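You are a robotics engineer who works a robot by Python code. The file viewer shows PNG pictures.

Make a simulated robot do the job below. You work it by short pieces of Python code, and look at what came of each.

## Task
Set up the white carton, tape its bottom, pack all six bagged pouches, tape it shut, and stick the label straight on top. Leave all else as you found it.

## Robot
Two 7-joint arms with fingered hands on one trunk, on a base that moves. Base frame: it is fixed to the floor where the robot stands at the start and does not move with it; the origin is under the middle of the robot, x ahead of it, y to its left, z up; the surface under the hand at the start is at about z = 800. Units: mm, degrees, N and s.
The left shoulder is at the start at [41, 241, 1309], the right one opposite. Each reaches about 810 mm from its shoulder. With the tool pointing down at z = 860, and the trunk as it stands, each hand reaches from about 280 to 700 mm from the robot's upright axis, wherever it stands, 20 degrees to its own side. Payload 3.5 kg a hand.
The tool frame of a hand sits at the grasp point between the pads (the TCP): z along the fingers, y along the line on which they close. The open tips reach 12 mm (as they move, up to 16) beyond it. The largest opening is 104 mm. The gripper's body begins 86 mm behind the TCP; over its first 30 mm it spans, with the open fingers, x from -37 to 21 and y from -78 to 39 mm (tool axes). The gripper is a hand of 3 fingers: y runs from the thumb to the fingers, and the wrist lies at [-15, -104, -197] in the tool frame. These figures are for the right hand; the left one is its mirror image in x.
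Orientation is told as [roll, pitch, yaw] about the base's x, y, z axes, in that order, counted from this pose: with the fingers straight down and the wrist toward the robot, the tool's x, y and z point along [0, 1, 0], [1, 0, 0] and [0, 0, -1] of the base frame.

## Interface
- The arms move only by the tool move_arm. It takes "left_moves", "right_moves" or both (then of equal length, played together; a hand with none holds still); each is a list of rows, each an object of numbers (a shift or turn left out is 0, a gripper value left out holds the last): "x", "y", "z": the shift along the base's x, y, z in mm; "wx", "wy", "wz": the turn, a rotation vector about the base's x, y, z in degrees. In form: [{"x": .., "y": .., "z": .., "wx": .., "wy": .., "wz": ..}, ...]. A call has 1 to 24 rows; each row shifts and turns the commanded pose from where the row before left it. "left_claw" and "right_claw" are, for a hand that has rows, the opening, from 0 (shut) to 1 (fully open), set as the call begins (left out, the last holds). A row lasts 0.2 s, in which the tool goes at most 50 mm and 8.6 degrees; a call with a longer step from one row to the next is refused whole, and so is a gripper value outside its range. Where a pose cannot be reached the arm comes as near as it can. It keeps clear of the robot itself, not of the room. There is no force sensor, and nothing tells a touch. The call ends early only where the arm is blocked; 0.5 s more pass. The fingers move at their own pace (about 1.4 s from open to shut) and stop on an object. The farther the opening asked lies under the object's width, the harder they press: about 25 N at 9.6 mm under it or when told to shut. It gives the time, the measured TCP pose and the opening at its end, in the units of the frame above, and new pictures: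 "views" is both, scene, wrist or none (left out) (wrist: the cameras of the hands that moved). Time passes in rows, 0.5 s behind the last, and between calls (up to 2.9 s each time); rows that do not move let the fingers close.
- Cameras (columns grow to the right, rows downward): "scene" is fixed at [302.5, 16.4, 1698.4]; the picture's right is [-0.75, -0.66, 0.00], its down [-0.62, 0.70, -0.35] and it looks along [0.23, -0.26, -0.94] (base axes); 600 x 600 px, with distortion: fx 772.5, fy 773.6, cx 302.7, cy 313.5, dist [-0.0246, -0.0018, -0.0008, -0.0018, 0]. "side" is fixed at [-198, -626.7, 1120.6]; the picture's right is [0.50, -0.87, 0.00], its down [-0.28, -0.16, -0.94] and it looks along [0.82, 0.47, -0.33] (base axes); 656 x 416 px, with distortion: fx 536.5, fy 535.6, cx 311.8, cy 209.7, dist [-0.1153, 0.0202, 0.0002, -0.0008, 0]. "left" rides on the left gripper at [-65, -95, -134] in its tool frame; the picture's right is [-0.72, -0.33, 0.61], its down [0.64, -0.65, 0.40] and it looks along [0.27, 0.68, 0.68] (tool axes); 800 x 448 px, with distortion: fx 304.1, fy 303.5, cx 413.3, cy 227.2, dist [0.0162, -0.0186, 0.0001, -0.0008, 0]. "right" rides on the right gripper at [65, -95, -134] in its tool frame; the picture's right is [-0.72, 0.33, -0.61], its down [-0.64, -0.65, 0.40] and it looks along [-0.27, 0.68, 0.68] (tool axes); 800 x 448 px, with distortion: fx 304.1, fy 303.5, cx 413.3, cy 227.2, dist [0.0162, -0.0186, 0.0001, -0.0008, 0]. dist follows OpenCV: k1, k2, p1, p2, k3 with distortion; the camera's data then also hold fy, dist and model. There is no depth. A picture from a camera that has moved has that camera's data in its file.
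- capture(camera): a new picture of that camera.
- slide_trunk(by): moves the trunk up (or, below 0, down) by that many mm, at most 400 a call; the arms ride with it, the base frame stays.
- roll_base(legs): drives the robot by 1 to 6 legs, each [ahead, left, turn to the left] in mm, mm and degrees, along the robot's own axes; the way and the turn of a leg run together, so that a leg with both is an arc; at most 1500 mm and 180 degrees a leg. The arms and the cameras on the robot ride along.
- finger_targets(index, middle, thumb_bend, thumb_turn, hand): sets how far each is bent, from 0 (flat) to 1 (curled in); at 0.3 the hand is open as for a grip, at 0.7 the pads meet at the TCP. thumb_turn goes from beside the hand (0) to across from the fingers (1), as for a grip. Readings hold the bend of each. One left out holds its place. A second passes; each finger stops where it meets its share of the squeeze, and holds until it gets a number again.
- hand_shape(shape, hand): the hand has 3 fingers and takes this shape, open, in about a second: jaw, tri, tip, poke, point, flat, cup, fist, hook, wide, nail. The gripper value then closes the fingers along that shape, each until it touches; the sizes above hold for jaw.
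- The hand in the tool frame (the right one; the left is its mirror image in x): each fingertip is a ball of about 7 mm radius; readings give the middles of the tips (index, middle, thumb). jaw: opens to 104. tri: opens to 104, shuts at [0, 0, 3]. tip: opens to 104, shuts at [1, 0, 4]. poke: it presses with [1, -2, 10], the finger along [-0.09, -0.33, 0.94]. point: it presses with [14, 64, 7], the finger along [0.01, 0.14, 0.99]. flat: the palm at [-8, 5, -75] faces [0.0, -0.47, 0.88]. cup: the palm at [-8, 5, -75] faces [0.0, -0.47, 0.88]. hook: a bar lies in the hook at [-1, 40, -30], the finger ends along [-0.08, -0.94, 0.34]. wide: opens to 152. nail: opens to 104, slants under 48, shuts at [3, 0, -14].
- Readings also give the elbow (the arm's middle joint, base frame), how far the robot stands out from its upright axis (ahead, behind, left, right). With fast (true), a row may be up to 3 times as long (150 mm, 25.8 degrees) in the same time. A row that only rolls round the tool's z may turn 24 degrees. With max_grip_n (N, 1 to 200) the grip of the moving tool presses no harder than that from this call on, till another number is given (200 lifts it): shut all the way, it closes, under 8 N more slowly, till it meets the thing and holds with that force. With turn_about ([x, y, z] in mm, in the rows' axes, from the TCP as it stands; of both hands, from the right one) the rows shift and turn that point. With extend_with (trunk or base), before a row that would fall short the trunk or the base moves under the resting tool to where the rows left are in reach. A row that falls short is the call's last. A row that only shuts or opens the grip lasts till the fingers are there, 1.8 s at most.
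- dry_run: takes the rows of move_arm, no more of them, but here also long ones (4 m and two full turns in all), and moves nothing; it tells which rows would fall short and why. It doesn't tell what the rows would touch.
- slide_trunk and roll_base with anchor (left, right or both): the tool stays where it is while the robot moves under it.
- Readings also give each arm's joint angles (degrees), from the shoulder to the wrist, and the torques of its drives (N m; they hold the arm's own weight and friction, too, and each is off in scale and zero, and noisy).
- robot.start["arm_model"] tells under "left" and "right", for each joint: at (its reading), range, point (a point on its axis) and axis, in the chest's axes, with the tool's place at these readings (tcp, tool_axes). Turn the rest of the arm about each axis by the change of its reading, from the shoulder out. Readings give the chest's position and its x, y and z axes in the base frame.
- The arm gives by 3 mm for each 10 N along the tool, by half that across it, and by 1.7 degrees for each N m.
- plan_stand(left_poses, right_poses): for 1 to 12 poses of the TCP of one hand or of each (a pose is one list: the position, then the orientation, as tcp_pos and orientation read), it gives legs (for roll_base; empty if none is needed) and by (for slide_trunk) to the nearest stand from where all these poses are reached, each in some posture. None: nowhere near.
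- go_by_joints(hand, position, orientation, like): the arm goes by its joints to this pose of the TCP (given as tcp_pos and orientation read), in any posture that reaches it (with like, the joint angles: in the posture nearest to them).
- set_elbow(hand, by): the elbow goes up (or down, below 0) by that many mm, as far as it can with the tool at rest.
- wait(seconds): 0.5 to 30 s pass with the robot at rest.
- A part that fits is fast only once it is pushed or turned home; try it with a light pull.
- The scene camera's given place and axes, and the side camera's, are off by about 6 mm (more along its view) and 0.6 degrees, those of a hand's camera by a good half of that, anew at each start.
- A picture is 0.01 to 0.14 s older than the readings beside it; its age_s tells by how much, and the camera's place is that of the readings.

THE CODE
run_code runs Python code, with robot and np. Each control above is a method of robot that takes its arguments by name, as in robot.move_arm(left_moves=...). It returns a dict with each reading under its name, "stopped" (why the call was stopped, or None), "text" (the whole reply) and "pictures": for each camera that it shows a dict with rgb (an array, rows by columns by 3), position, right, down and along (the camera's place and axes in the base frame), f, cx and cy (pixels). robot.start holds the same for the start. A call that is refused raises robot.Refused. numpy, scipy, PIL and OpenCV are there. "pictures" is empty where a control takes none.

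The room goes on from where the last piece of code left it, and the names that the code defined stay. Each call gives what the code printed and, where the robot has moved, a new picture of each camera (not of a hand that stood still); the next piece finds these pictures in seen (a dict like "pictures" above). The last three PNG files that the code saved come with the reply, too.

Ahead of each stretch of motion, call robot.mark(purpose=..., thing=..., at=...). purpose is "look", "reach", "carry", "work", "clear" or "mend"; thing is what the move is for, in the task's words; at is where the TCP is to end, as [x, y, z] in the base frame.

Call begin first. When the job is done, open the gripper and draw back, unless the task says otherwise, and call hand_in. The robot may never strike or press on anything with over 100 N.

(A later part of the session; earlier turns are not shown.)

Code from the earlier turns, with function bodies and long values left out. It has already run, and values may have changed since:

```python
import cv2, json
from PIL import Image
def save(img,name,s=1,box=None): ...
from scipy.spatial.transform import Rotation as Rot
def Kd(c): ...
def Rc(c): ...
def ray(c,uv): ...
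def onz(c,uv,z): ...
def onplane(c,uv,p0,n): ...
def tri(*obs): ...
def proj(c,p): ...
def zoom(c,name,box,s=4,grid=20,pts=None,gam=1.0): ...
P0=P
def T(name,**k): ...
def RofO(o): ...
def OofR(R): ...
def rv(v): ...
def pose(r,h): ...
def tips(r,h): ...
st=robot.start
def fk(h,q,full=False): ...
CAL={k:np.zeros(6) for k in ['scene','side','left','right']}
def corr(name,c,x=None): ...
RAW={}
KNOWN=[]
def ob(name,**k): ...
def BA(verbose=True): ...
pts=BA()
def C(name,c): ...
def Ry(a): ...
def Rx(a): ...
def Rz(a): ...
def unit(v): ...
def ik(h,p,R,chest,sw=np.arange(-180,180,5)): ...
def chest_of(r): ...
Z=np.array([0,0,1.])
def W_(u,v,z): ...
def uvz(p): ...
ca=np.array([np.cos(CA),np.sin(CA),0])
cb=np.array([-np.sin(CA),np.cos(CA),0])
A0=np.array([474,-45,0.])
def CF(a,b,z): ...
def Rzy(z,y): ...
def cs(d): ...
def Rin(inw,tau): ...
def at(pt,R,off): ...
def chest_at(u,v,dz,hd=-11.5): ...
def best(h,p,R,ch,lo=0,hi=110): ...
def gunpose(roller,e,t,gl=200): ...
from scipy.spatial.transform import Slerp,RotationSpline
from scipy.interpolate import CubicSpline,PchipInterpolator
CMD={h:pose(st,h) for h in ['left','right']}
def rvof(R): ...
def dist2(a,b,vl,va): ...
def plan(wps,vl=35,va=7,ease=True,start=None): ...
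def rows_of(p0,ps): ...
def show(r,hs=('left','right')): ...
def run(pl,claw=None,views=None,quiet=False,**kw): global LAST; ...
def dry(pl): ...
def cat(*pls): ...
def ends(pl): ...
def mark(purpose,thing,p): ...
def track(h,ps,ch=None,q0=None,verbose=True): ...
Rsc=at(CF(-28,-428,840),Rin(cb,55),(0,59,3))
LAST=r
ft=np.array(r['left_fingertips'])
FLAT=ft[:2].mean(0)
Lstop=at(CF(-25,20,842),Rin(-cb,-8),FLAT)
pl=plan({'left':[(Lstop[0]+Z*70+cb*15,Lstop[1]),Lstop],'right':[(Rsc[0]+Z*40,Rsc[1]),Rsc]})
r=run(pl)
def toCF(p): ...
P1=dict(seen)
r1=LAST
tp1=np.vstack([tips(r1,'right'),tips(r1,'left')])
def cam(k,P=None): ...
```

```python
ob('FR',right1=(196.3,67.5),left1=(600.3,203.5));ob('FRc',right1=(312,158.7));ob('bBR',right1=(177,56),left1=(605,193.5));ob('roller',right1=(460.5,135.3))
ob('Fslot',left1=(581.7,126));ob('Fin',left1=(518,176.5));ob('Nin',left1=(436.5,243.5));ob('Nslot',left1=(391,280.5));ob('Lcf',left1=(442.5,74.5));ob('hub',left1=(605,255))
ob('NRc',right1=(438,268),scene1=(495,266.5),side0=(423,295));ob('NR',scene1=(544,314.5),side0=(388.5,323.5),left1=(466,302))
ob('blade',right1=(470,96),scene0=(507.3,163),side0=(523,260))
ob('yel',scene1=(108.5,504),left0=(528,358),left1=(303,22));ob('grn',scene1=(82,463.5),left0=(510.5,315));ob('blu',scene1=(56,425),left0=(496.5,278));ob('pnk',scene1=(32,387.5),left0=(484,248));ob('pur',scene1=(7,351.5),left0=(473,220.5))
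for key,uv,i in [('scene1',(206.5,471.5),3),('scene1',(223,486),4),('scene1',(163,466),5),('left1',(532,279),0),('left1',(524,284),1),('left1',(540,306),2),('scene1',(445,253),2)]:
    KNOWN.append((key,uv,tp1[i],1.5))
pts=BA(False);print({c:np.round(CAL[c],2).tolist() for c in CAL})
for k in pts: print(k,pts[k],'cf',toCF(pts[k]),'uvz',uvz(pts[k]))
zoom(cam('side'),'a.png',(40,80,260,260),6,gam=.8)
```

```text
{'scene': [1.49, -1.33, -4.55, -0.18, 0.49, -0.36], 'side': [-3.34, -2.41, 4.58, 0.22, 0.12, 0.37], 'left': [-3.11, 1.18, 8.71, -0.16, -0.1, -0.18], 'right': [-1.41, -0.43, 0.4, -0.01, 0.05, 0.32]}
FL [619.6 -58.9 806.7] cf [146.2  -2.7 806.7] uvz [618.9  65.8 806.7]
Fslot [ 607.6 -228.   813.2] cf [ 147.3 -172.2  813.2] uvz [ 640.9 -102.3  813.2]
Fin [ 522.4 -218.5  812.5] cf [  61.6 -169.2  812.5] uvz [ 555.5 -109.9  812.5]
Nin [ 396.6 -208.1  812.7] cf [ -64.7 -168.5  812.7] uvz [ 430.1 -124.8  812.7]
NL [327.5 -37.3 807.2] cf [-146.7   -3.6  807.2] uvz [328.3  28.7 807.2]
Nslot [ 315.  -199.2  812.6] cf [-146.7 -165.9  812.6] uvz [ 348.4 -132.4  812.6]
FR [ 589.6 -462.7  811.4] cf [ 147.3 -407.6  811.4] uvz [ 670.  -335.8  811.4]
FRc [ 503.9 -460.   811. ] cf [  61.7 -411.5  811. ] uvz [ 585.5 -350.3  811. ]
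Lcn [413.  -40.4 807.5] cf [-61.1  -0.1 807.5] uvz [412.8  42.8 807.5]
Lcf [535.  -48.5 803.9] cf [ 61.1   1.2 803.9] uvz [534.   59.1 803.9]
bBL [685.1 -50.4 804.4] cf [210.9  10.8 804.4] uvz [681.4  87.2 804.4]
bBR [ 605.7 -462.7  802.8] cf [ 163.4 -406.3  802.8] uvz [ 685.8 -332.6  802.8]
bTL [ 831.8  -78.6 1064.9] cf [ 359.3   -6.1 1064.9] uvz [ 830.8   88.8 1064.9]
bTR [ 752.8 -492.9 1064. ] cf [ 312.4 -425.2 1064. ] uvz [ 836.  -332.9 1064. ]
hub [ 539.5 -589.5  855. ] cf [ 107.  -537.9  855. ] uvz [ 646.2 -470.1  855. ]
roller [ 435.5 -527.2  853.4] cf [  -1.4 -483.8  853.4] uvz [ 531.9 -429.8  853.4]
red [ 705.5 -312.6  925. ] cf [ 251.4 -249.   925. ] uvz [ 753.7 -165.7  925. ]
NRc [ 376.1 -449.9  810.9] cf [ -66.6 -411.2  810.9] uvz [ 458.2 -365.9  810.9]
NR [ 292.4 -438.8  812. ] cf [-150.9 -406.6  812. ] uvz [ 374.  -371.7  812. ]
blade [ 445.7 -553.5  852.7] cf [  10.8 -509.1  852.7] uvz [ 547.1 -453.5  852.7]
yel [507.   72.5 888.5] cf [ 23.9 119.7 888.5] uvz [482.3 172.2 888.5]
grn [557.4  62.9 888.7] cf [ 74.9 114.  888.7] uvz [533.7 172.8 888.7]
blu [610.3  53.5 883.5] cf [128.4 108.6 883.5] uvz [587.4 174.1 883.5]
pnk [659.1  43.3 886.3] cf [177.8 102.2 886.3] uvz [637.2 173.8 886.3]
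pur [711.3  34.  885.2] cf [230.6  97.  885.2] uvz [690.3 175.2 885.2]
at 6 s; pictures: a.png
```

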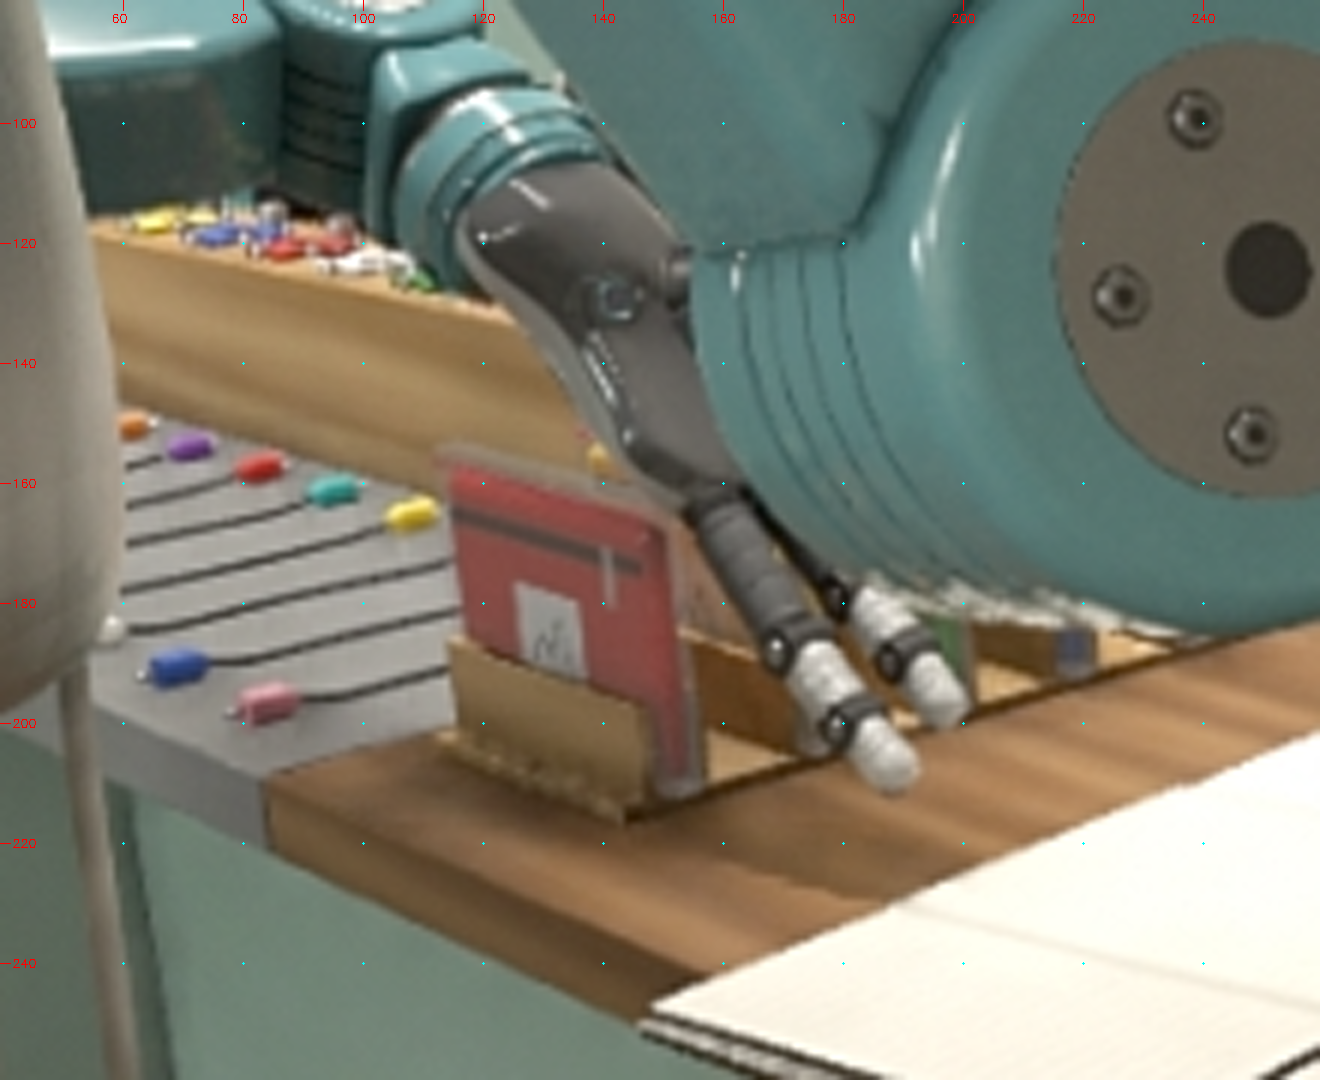

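```python
def sync(hs=('left','right'),k=.5):
    for h in hs:
        p,R=pose(LAST,h);CMD[h]=(CMD[h][0]+k*(p-CMD[h][0]),rv(k*rvof(R@CMD[h][1].T))@CMD[h][1])
sync(k=.6)
ZT=801.0
LM=np.array([10.6,105.8,-18.8]);RF=np.array([-2.3,58.2,3.6])
def Lp(b,z=809.3,tau=8,a=-22): return at(CF(a,b,z),Rin(-cb,tau),LM)
def Rp(th,r,s=0,tau=55,a=-28):
    c,sn=cs(th);return at(CF(a,-s-242-r*c,802+r*sn),Rin(cb,tau),RF)
p1=plan({'left':[Lp(15,816),Lp(12)],'right':[at(CF(-28,-425,818),Rin(cb,55),RF),at(CF(-28,-423,810),Rin(cb,55),RF)]},vl=14,va=5)
p2=plan({'left':[Lp(6),Lp(5.5),Lp(5.5),Lp(5.5)],'right':[Rp(2.6,174.5),Rp(7,173.5),Rp(12,171.5),Rp(18,169)]},vl=8,va=5,start=ends(p1))
mark('work','white carton: squeeze it open',p2['right'][-1][0])
r=run(cat(p1,p2))
print(toCF(tips(r,'left')),toCF(tips(r,'right')),r['left_fingertips'],r['right_fingertips'])
```

```text
left uvz [465.2  20.9 910.2] xyz [460.  -72.3 910.2] err [-0.5 -0.4 -1.3] [ 0.1 -0.4  0.1] gap 0.0 q [35, 5, -38, 68, 64, -71, 112]
right uvz [ 492.7 -307.5  889.8] xyz [ 421.5 -399.6  889.8] err [ 0.5 -0.5 -0.8] [ 0.1 -0.3  0. ] gap 104.0 q [20, 16, 18, 89, 8, -109, 75]
[[ -0.9   5.6 820.1]
 [-21.4   6.9 807.2]
 [ 28.4  26.2 861.1]] [[ -18.7 -404.2  853.7]
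 [ -35.6 -403.6  852.4]
 [ -25.  -308.   921.5]] [[-10.4, 94.0, -20.9], [10.1, 106.9, -20.4], [-40.0, 56.5, -47.0]] [[6.3, 58.9, 2.8], [-10.6, 59.1, 4.1], [0.3, -58.8, 2.6]]
at 9 s; pictures: scene, right, left, side
```

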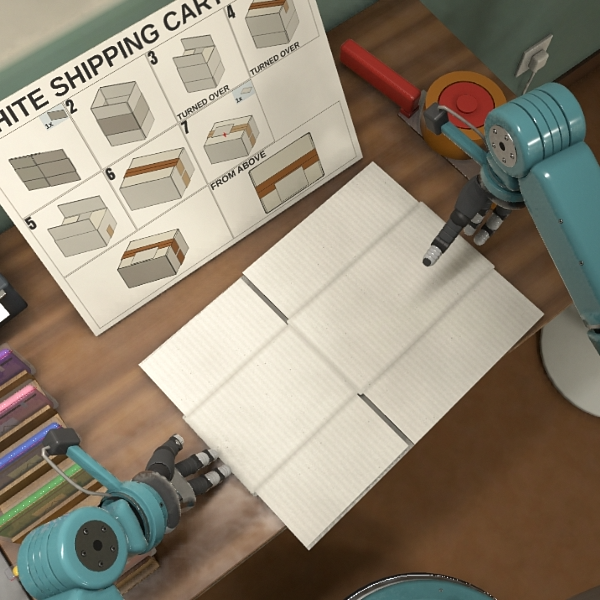

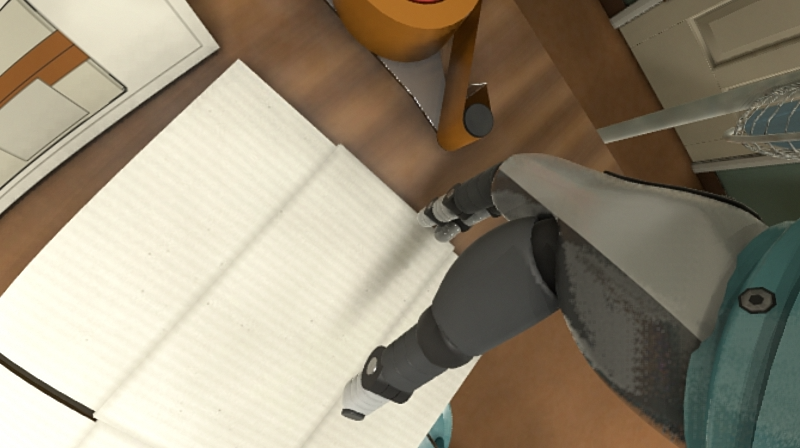

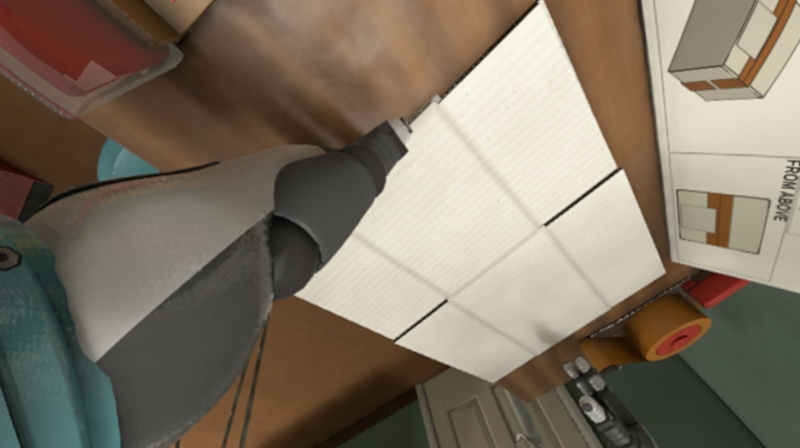

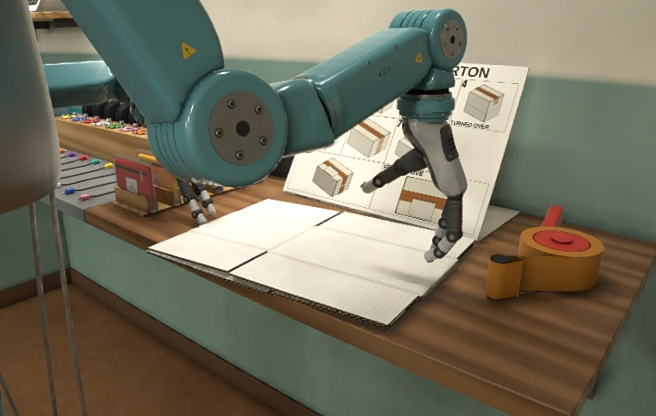

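```python
P2=dict(seen);r2=LAST
def shift(a,b,box):
    f=lambda im:cv2.cvtColor(im[box[1]:box[3],box[0]:box[2]],cv2.COLOR_RGB2GRAY).astype(np.float32)
    w=np.eye(2,3,dtype=np.float32);cc,w=cv2.findTransformECC(f(a),f(b),w,cv2.MOTION_TRANSLATION);return np.round(w[:,2],2)
for bx in [(235,260,300,330),(350,380,420,455),(355,165,400,190),(285,520,330,560)]: print(shift(P1['scene']['rgb'],P2['scene']['rgb'],bx).tolist())
tp2=np.vstack([tips(r2,'right'),tips(r2,'left')])
zoom(cam('scene'),'a.png',(150,410,280,520),8,pts=tp2,grid=10)
zoom(cam('side'),'b.png',(160,170,280,250),9,pts=tp2,grid=10)
zoom(cam('side'),'c.png',(370,200,500,335),8,pts=np.vstack([tp2,CF(-20,-416.5,811),CF(-37,-416.5,809.5)]),grid=10)
print([np.round(toCF(p+R@RF),1).tolist() for p,R in p1['right']+p2['right']])
```

```text
[-0.1899999976158142, 0.11999999731779099]
[-0.009999999776482582, 0.5]
[0.07000000029802322, 0.18000000715255737]
[-0.41999998688697815, 0.28999999165534973]
[[-30.4, -427.4, 839.4], [-29.2, -426.9, 834.2], [-28.4, -426.0, 826.2], [-28.0, -424.8, 816.8], [-28.0, -423.0, 810.0], [-28.0, -418.3, 809.9], [-28.0, -415.3, 812.6], [-28.0, -414.4, 822.0], [-28.0, -412.5, 829.5], [-28.0, -410.1, 836.7], [-28.0, -407.4, 843.8], [-28.0, -404.4, 850.8], [-28.0, -402.7, 854.2]]
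at 9 s; pictures: a.png, b.png, c.png
```

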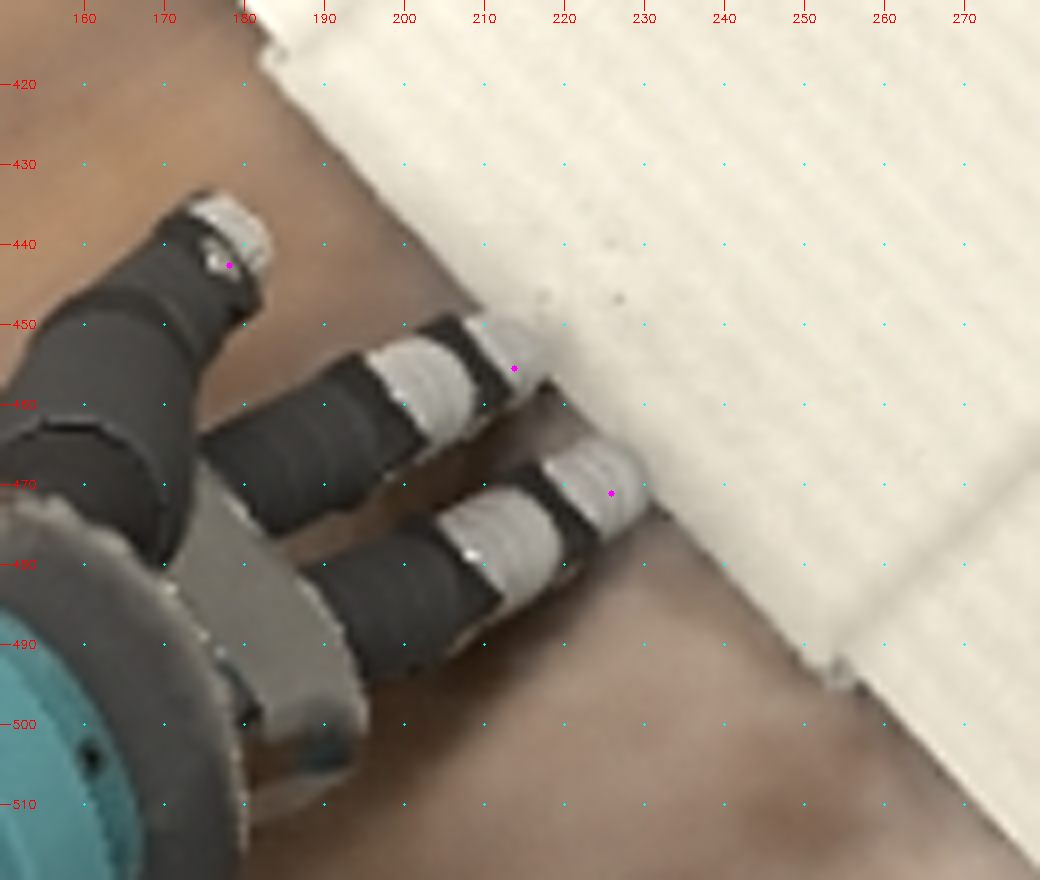

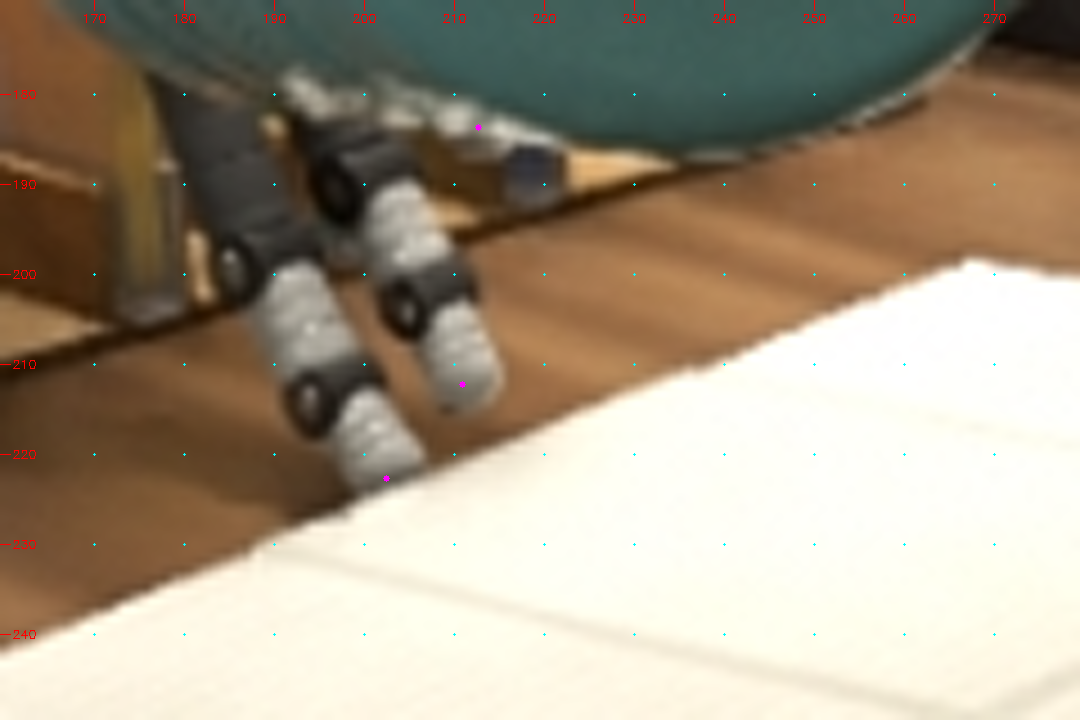

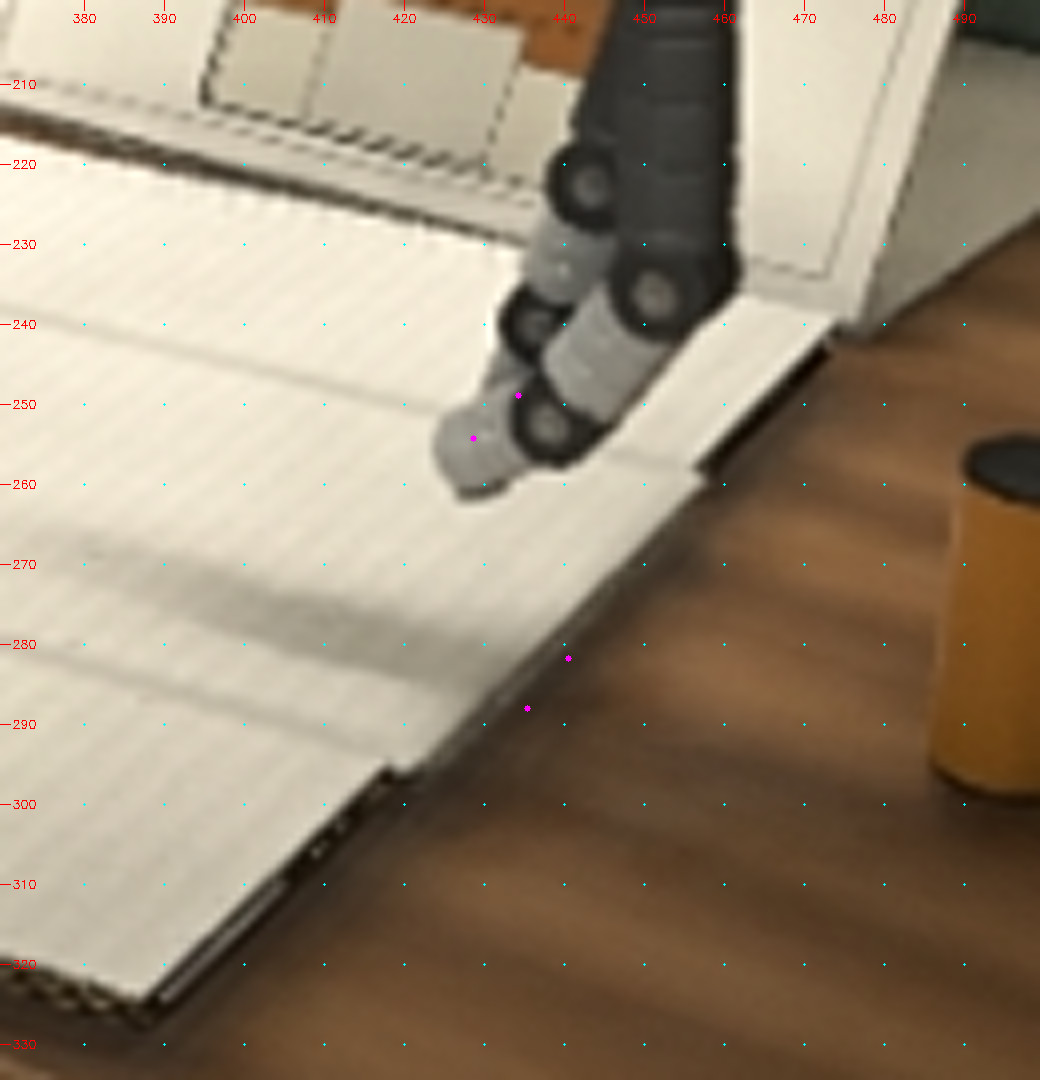

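```python
def Rq(b,z,tau=55,a=-28): return at(CF(a,b,z),Rin(cb,tau),RF)
p1=plan({'left':[Lp(5.5),Lp(5.5),Lp(5.5)],'right':[Rq(-420,835),Rq(-425,815),Rq(-424,808.5)]},vl=12,va=5)
p2=plan({'left':[Lp(5),Lp(4)],'right':[Rq(-419,808.3),Rq(-411,808.5)]},vl=3.5,va=5,start=ends(p1))
mark('mend','white carton: get the fingertips under the right fold',p2['right'][-1][0])
r=run(cat(p1,p2))
print(toCF(tips(r,'left')),toCF(tips(r,'right')),r['left_fingertips'],r['right_fingertips'],r['right_joint torques'],r['left_joint torques'])
tp2=np.vstack([tips(r,'right'),tips(r,'left')])
Pc={k:robot.capture(camera=k)['pictures'][k] for k in ['side']}
zoom(cam('side',Pc),'c.png',(340,220,500,340),8,pts=tp2,grid=10)
```

```text
left uvz [466.8  20.4 910.2] xyz [461.5 -73.1 910.2] err [ 1.1  0.3 -1.3] [ 0.3 -0.4 -0. ] gap 0.0 q [35, 5, -38, 68, 63, -71, 112]
right uvz [ 495.  -317.1  844.8] xyz [ 421.8 -409.4  844.8] err [ 1.5 -2.1 -0. ] [-0.6 -0.2  0. ] gap 104.1 q [19, 16, 18, 82, 7, -100, 74]
[[  0.7   5.3 820.3]
 [-20.1   6.2 808.2]
 [ 30.1  25.7 861.3]] [[ -17.7 -414.8  809.5]
 [ -34.8 -414.6  807.8]
 [ -24.  -317.3  875.9]] [[-10.4, 94.0, -20.9], [10.5, 105.9, -20.1], [-40.0, 56.5, -47.0]] [[6.2, 59.1, 2.3], [-10.9, 59.9, 3.8], [0.3, -58.8, 2.6]] [7.28, 2.44, -0.53, 3.51, 0.59, -0.35, 0.05] [9.55, -0.96, 2.8, 3.2, 0.82, 0.45, -0.12]
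at 11 s; pictures: scene, right, side, c.png
```

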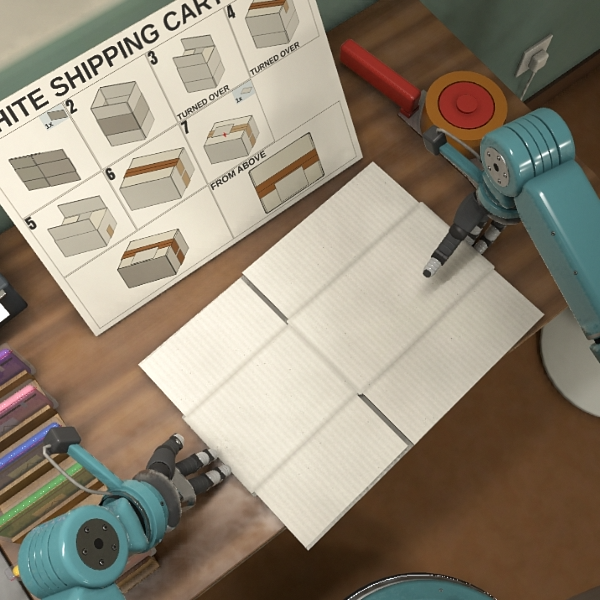

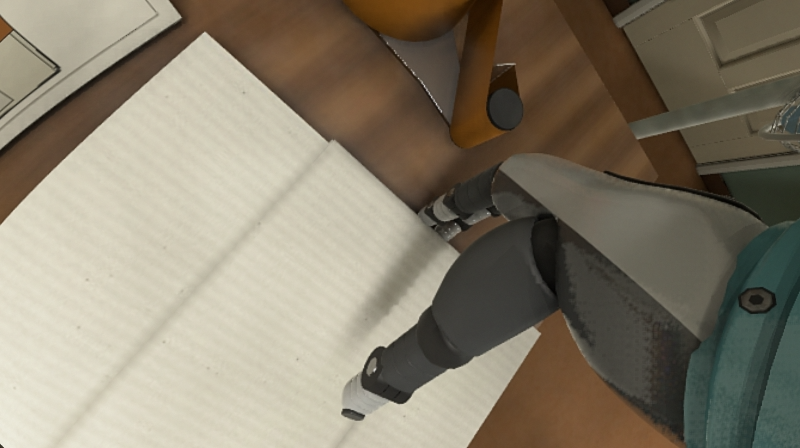

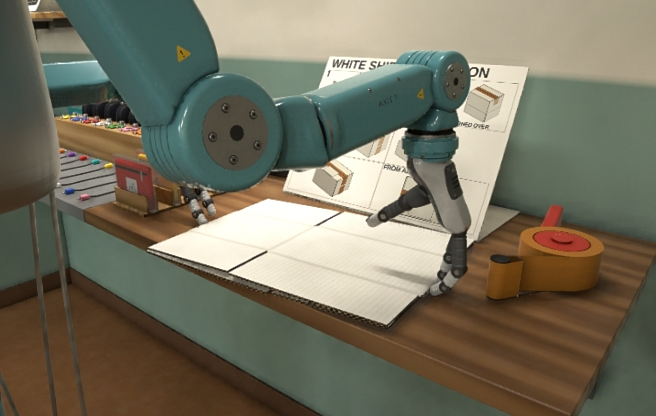

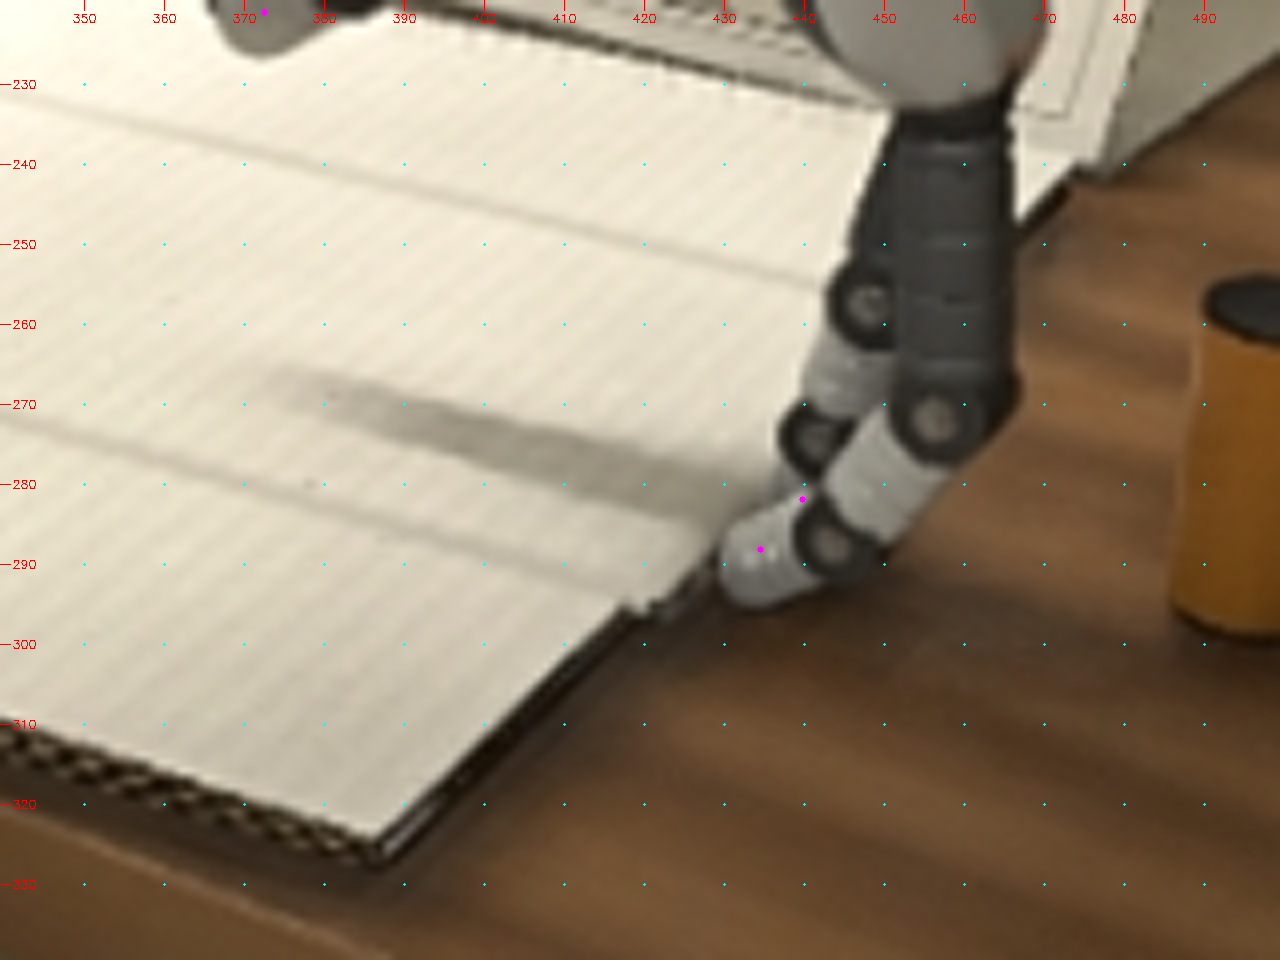

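```python
p2=plan({'left':[Lp(4),Lp(4),Lp(4)],'right':[Rp(6,168.5),Rp(12,168),Rp(20,167)]},vl=6,va=5)
mark('work','white carton: squeeze it open',p2['right'][-1][0])
r=run(p2)
print(toCF(tips(r,'left')),toCF(tips(r,'right')),r['right_joint torques'],r['left_joint torques'])
```

```text
left uvz [465.7  22.2 910.3] xyz [460.8 -71.1 910.3] err [ 0.4  2.3 -1.2] [ 1.2 -0.1  0.1] gap 0.0 q [35, 5, -39, 68, 63, -72, 112]
right uvz [ 492.4 -306.8  894.4] xyz [ 421.4 -398.8  894.4] err [ 0.1 -3.5 -1. ] [-0.6 -0.2 -0.2] gap 100.1 q [20, 17, 18, 90, 8, -110, 76]
[[ -0.4   8.6 822.8]
 [-22.2  12.  808.3]
 [ 28.7  28.5 862. ]] [[ -20.4 -403.5  860.4]
 [ -35.4 -403.3  858.8]
 [ -25.  -306.8  925.5]] [9.04, 0.65, -1.31, 4.32, 1.66, -0.5, -0.04] [9.09, -2.15, 1.76, 3.57, 1.57, 0.56, -0.03]
at 14 s; pictures: scene, right, side
```

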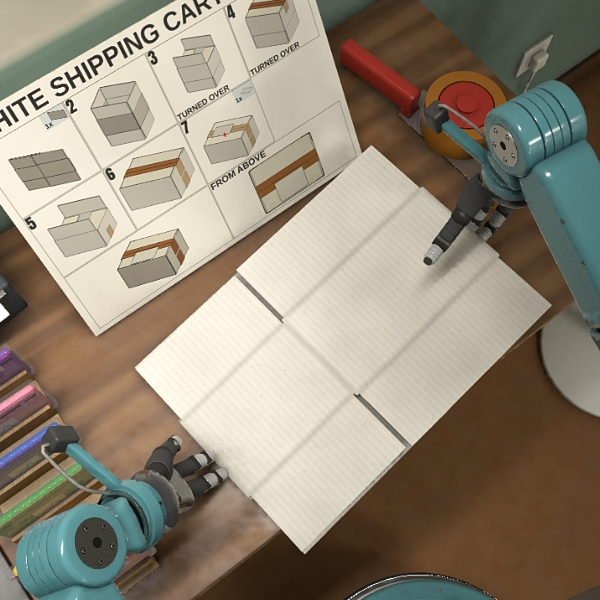

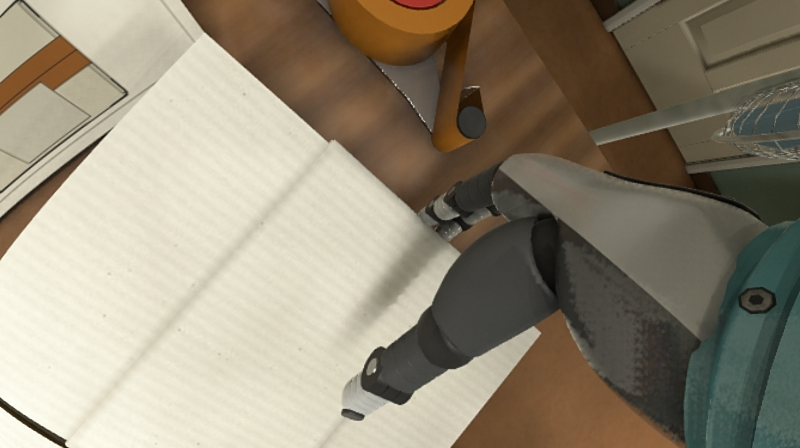

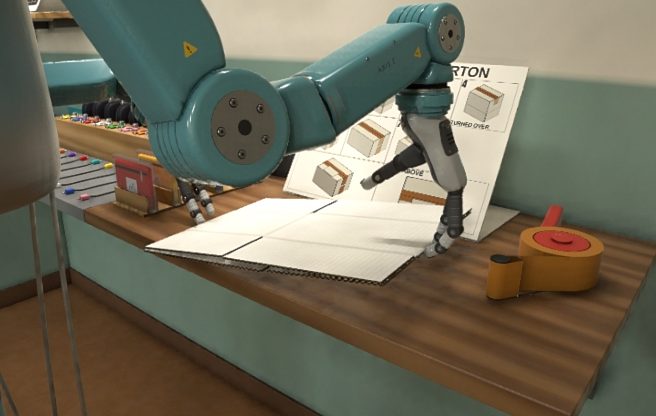

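```python
P3=dict(seen);P3['left']=robot.capture(camera='left')['pictures']['left']
zoom(cam('side'),'a.png',(130,190,460,300),4.5,grid=20)
zoom(cam('side'),'b.png',(160,170,280,250),9,pts=np.vstack([tips(r,'left')]),grid=10)
print(r['left_fingertips'],r['left_bend'],r['right_fingertips'],r['right_bend'])
def jac(h,r):
    cp,cR=chest_of(r);p,R,ps,ax=fk(h,r[h+'_joint angles'],True)
    return (cR@np.cross(ax,p-ps).T)/1000,cR@ax.T
def force(h,r,r0):
    Jv,Jw=jac(h,r);dt=np.array(r[h+'_joint torques'])-np.array(r0[h+'_joint torques'])
    return np.linalg.lstsq(Jv.T,dt,rcond=None)[0]
print(force('left',r,r2),force('right',r,r2))
```

```text
[[-10.8, 92.1, -21.2], [10.9, 106.9, -22.3], [-40.0, 56.5, -47.0]] [0.01, 0.0, 0.7, 0.0] [[4.9, 57.7, 1.7], [-10.1, 58.5, 3.0], [0.3, -58.8, 2.6]] [0.32, 0.3, 0.3, 0.97]
[-0.8 -3.8 -1.2] [0.  8.3 0.5]
at 14 s; pictures: a.png, b.png
```

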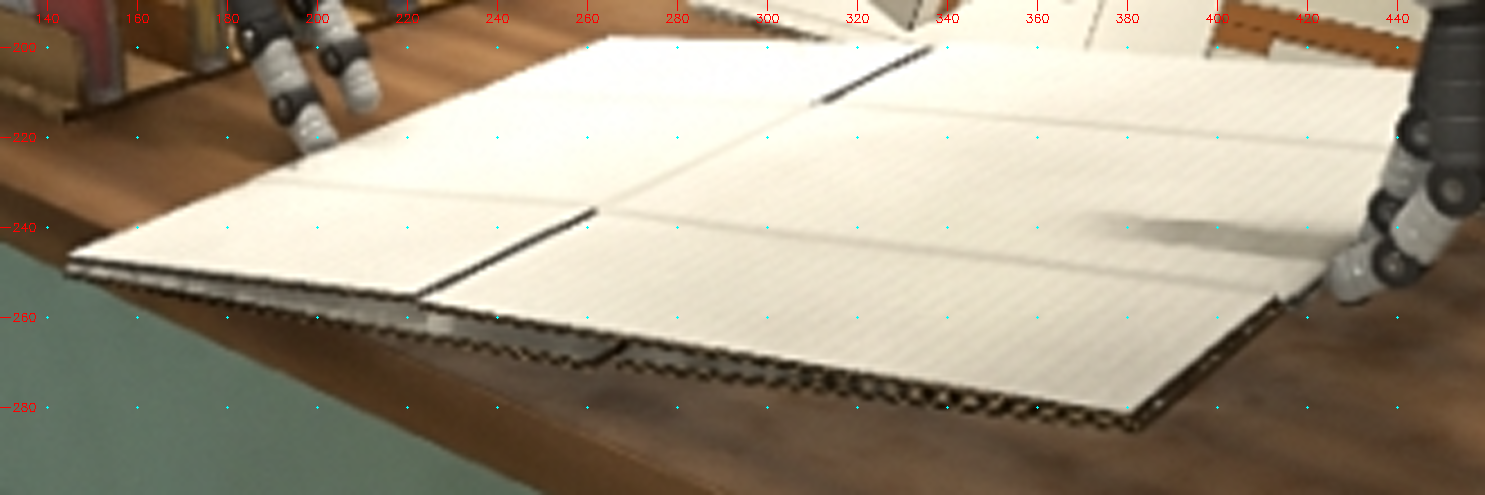

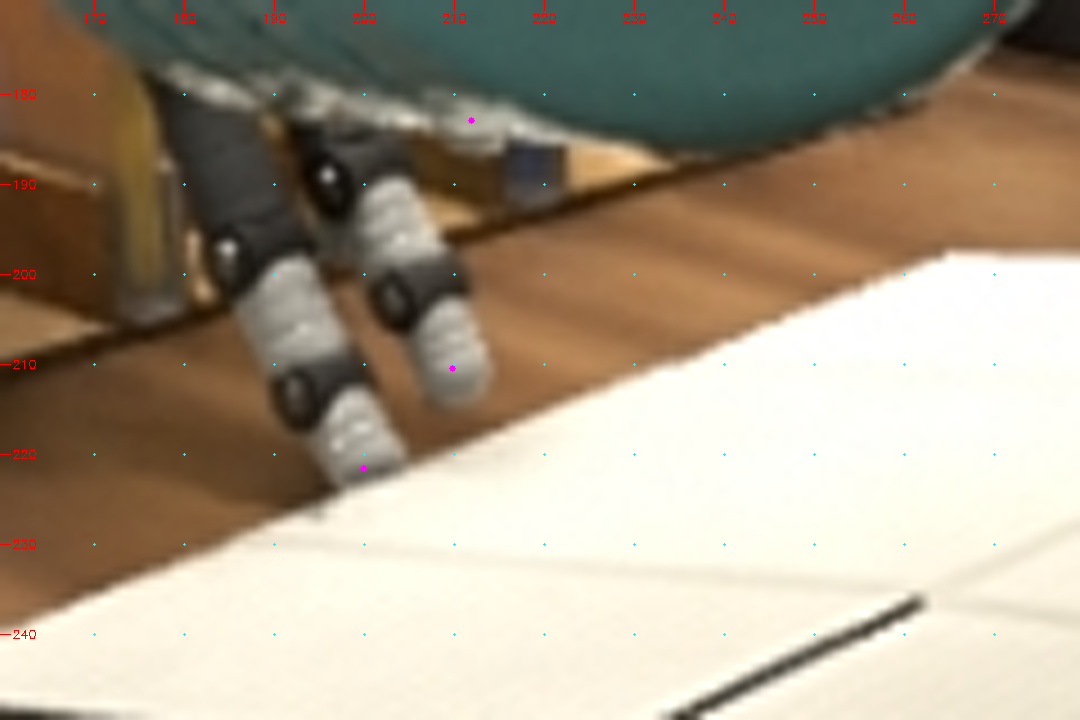

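```python
p2=plan({'left':[Lp(-5,808.8)],'right':[Rq(-392,858.5)]},vl=2.5,va=5)
mark('work','white carton: squeeze it open',p2['right'][-1][0])
r=run(p2)
print(toCF(tips(r,'left')),toCF(tips(r,'right')),force('left',r,r2),force('right',r,r2))
```

```text
left uvz [468.   18.3 909.9] xyz [462.2 -75.4 909.9] err [ 2.5  7.  -1.1] [ 2.9 -0.1  0. ] gap 0.0 q [36, 4, -40, 68, 61, -72, 114]
right uvz [ 492.6 -305.9  894.9] xyz [ 421.7 -398.   894.9] err [-0.1 -9.6  0.1] [-1.6 -0.2 -0.5] gap 101.1 q [20, 16, 17, 91, 7, -110, 76]
[[  1.1   7.  823.4]
 [-20.3  11.8 807.5]
 [ 30.4  25.6 863.2]] [[ -18.8 -402.4  860.6]
 [ -35.8 -403.7  858.2]
 [ -24.5 -305.5  925.1]] [ 0.5 -9.8 -4.2] [ 0.2 16.9 -0.5]
at 16 s; pictures: scene, left, side
```

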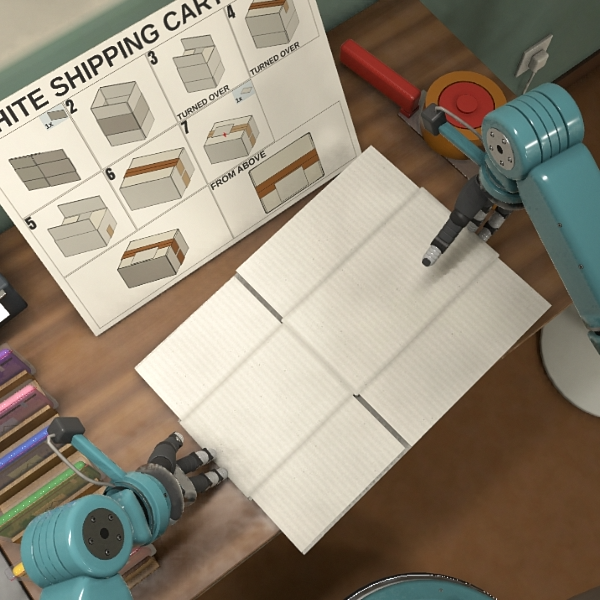

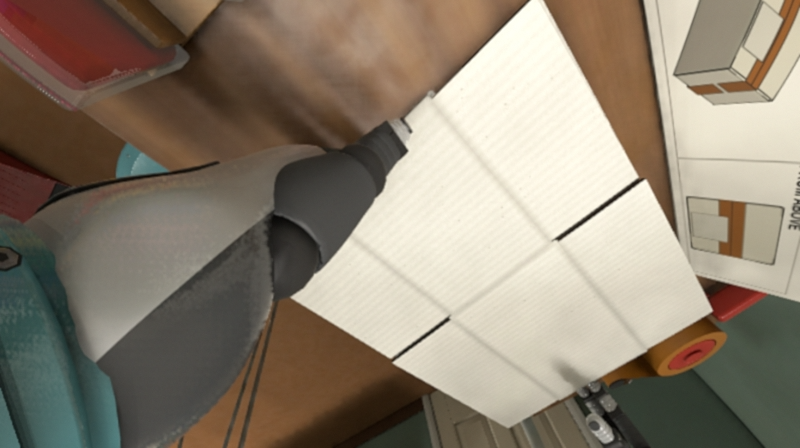

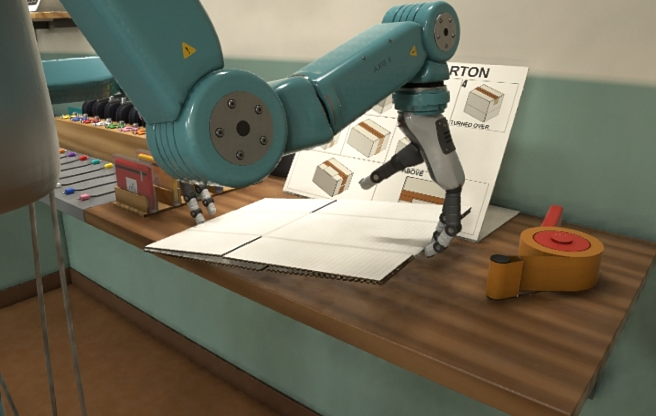

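```python
P4=dict(seen);r4=LAST
ims=[]
for Pp,y0 in [(P0,255),(P3,240),(P4,240)]:
    a=Pp['side']['rgb'][y0:y0+45,190:310];ims.append(cv2.resize(a,None,fx=10,fy=10,interpolation=cv2.INTER_CUBIC))
Image.fromarray(np.vstack(ims)).save('a.png')
from scipy.ndimage import map_coordinates
for Pp,yc,sl in [(P0,282,.32),(P3,262,.13),(P4,262,.13)]:
    g=Pp['side']['rgb'].astype(float)[...,1];xs=np.arange(238,256)
    dy=np.arange(-10,10,.5)
    pr=np.array([map_coordinates(g,[yc+d+sl*(xs-247),xs],order=1).mean() for d in dy]);print(pr.round().astype(int).tolist())
print(r['left_fingertips'],r['right_fingertips'])
```

```text
[228, 227, 227, 227, 227, 227, 226, 226, 227, 229, 232, 231, 213, 167, 109, 67, 50, 56, 69, 80, 85, 87, 89, 90, 89, 85, 76, 64, 53, 49, 49, 50, 48, 47, 46, 46, 46, 47, 47, 48]
[239, 238, 238, 238, 238, 238, 239, 238, 238, 238, 237, 237, 238, 241, 242, 231, 198, 141, 86, 58, 53, 63, 76, 83, 86, 85, 85, 85, 85, 83, 76, 66, 57, 54, 55, 62, 68, 71, 72, 71]
[238, 238, 238, 238, 238, 238, 238, 238, 238, 237, 237, 239, 241, 242, 236, 200, 141, 88, 57, 53, 64, 77, 86, 87, 85, 85, 85, 85, 84, 76, 65, 54, 48, 53, 62, 68, 72, 72, 71, 71]
[[-10.8, 92.1, -21.2], [10.6, 108.7, -22.9], [-40.0, 56.5, -47.0]] [[6.5, 57.6, 3.1], [-10.5, 60.1, 4.2], [0.3, -58.8, 2.6]]
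at 16 s; pictures: a.png
```

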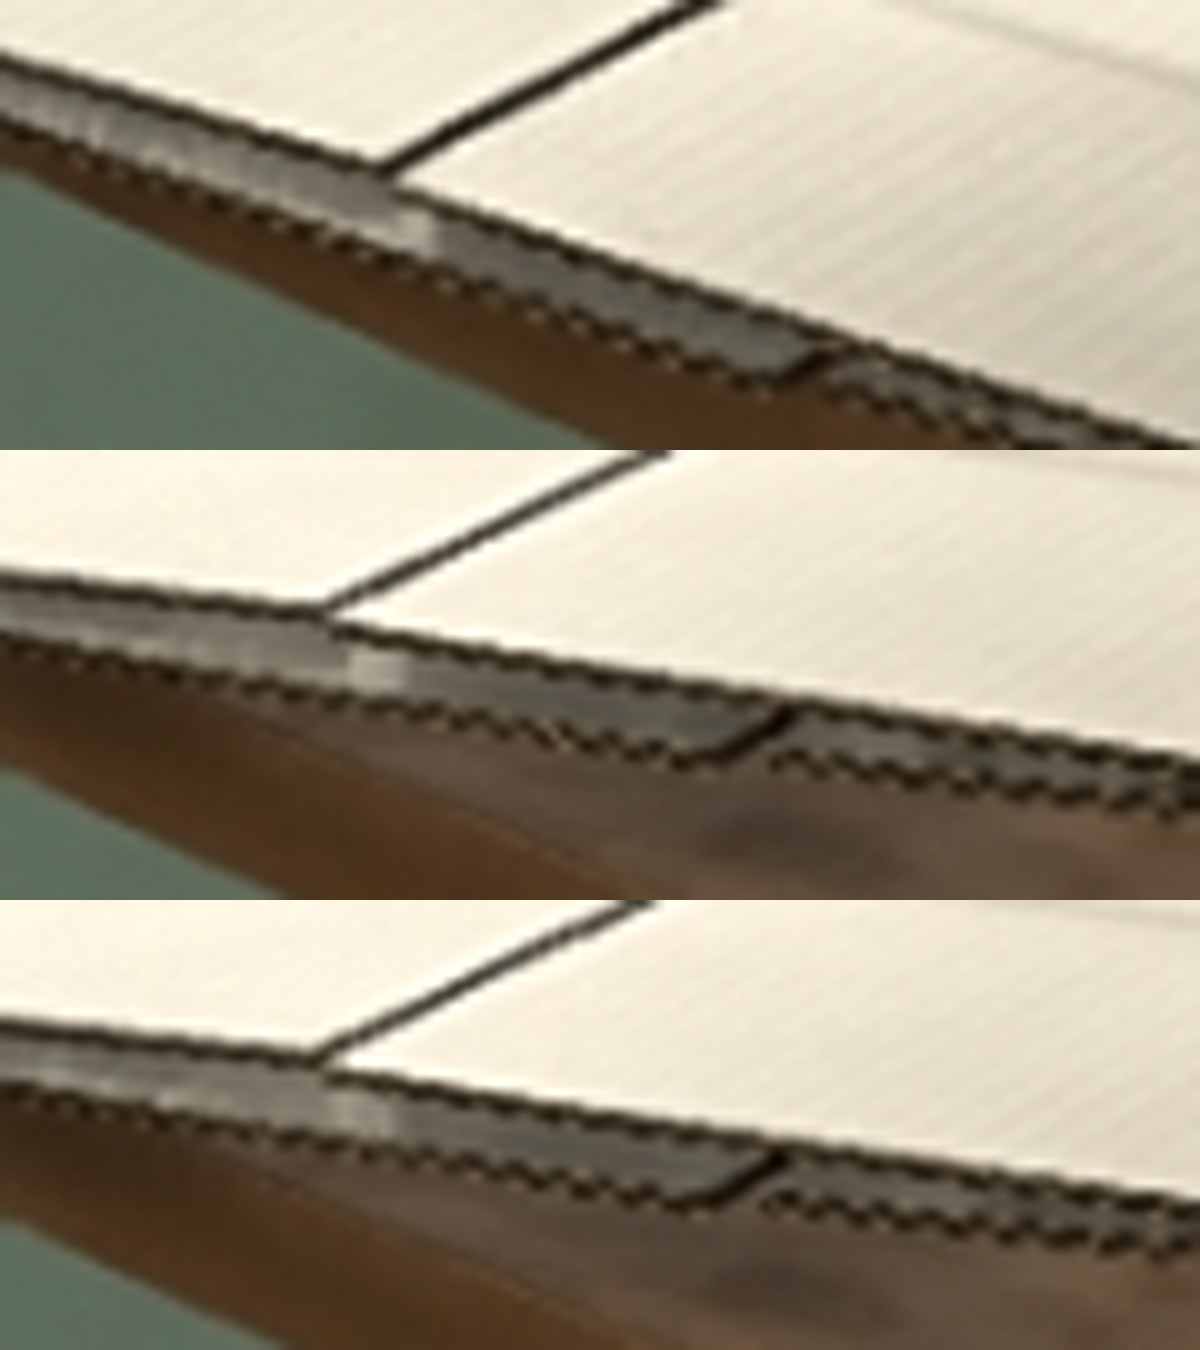

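```python
p2=plan({'left':[Lp(-17,808.5)],'right':[Rq(-380,857.5)]},vl=3,va=5)
mark('work','white carton: squeeze it open',p2['right'][-1][0])
r=run(p2)
print(toCF(tips(r,'left')),toCF(tips(r,'right')),force('left',r,r2),force('right',r,r2),r['left_joint torques'],r['right_joint torques'])
```

```text
left uvz [469.9  13.1 909.4] xyz [463.1 -80.8 909.4] err [ 4.3 13.5 -1.3] [5.6 0.  0.4] gap 0.0 q [37, 3, -41, 67, 59, -73, 117]
right uvz [ 491.3 -295.5  897.6] xyz [ 422.5 -387.5  897.6] err [ -0.2 -11.1   3.8] [-2.4 -0.1 -0.5] gap 96.7 q [20, 15, 16, 93, 6, -111, 78]
[[  1.6   5.7 822.8]
 [-20.2  12.4 808.6]
 [ 31.1  22.7 865.2]] [[ -18.7 -394.3  863.2]
 [ -36.8 -395.2  861.5]
 [ -24.5 -294.5  927.1]] [  1.4 -18.2  -8.1] [ 1.7 22.4 -3.2] [6.28, -7.48, -0.6, 3.99, 4.12, 3.24, -0.29] [8.45, -6.79, -5.13, 3.33, 4.96, -1.15, -0.22]
at 17 s; pictures: scene, right, left, side
```

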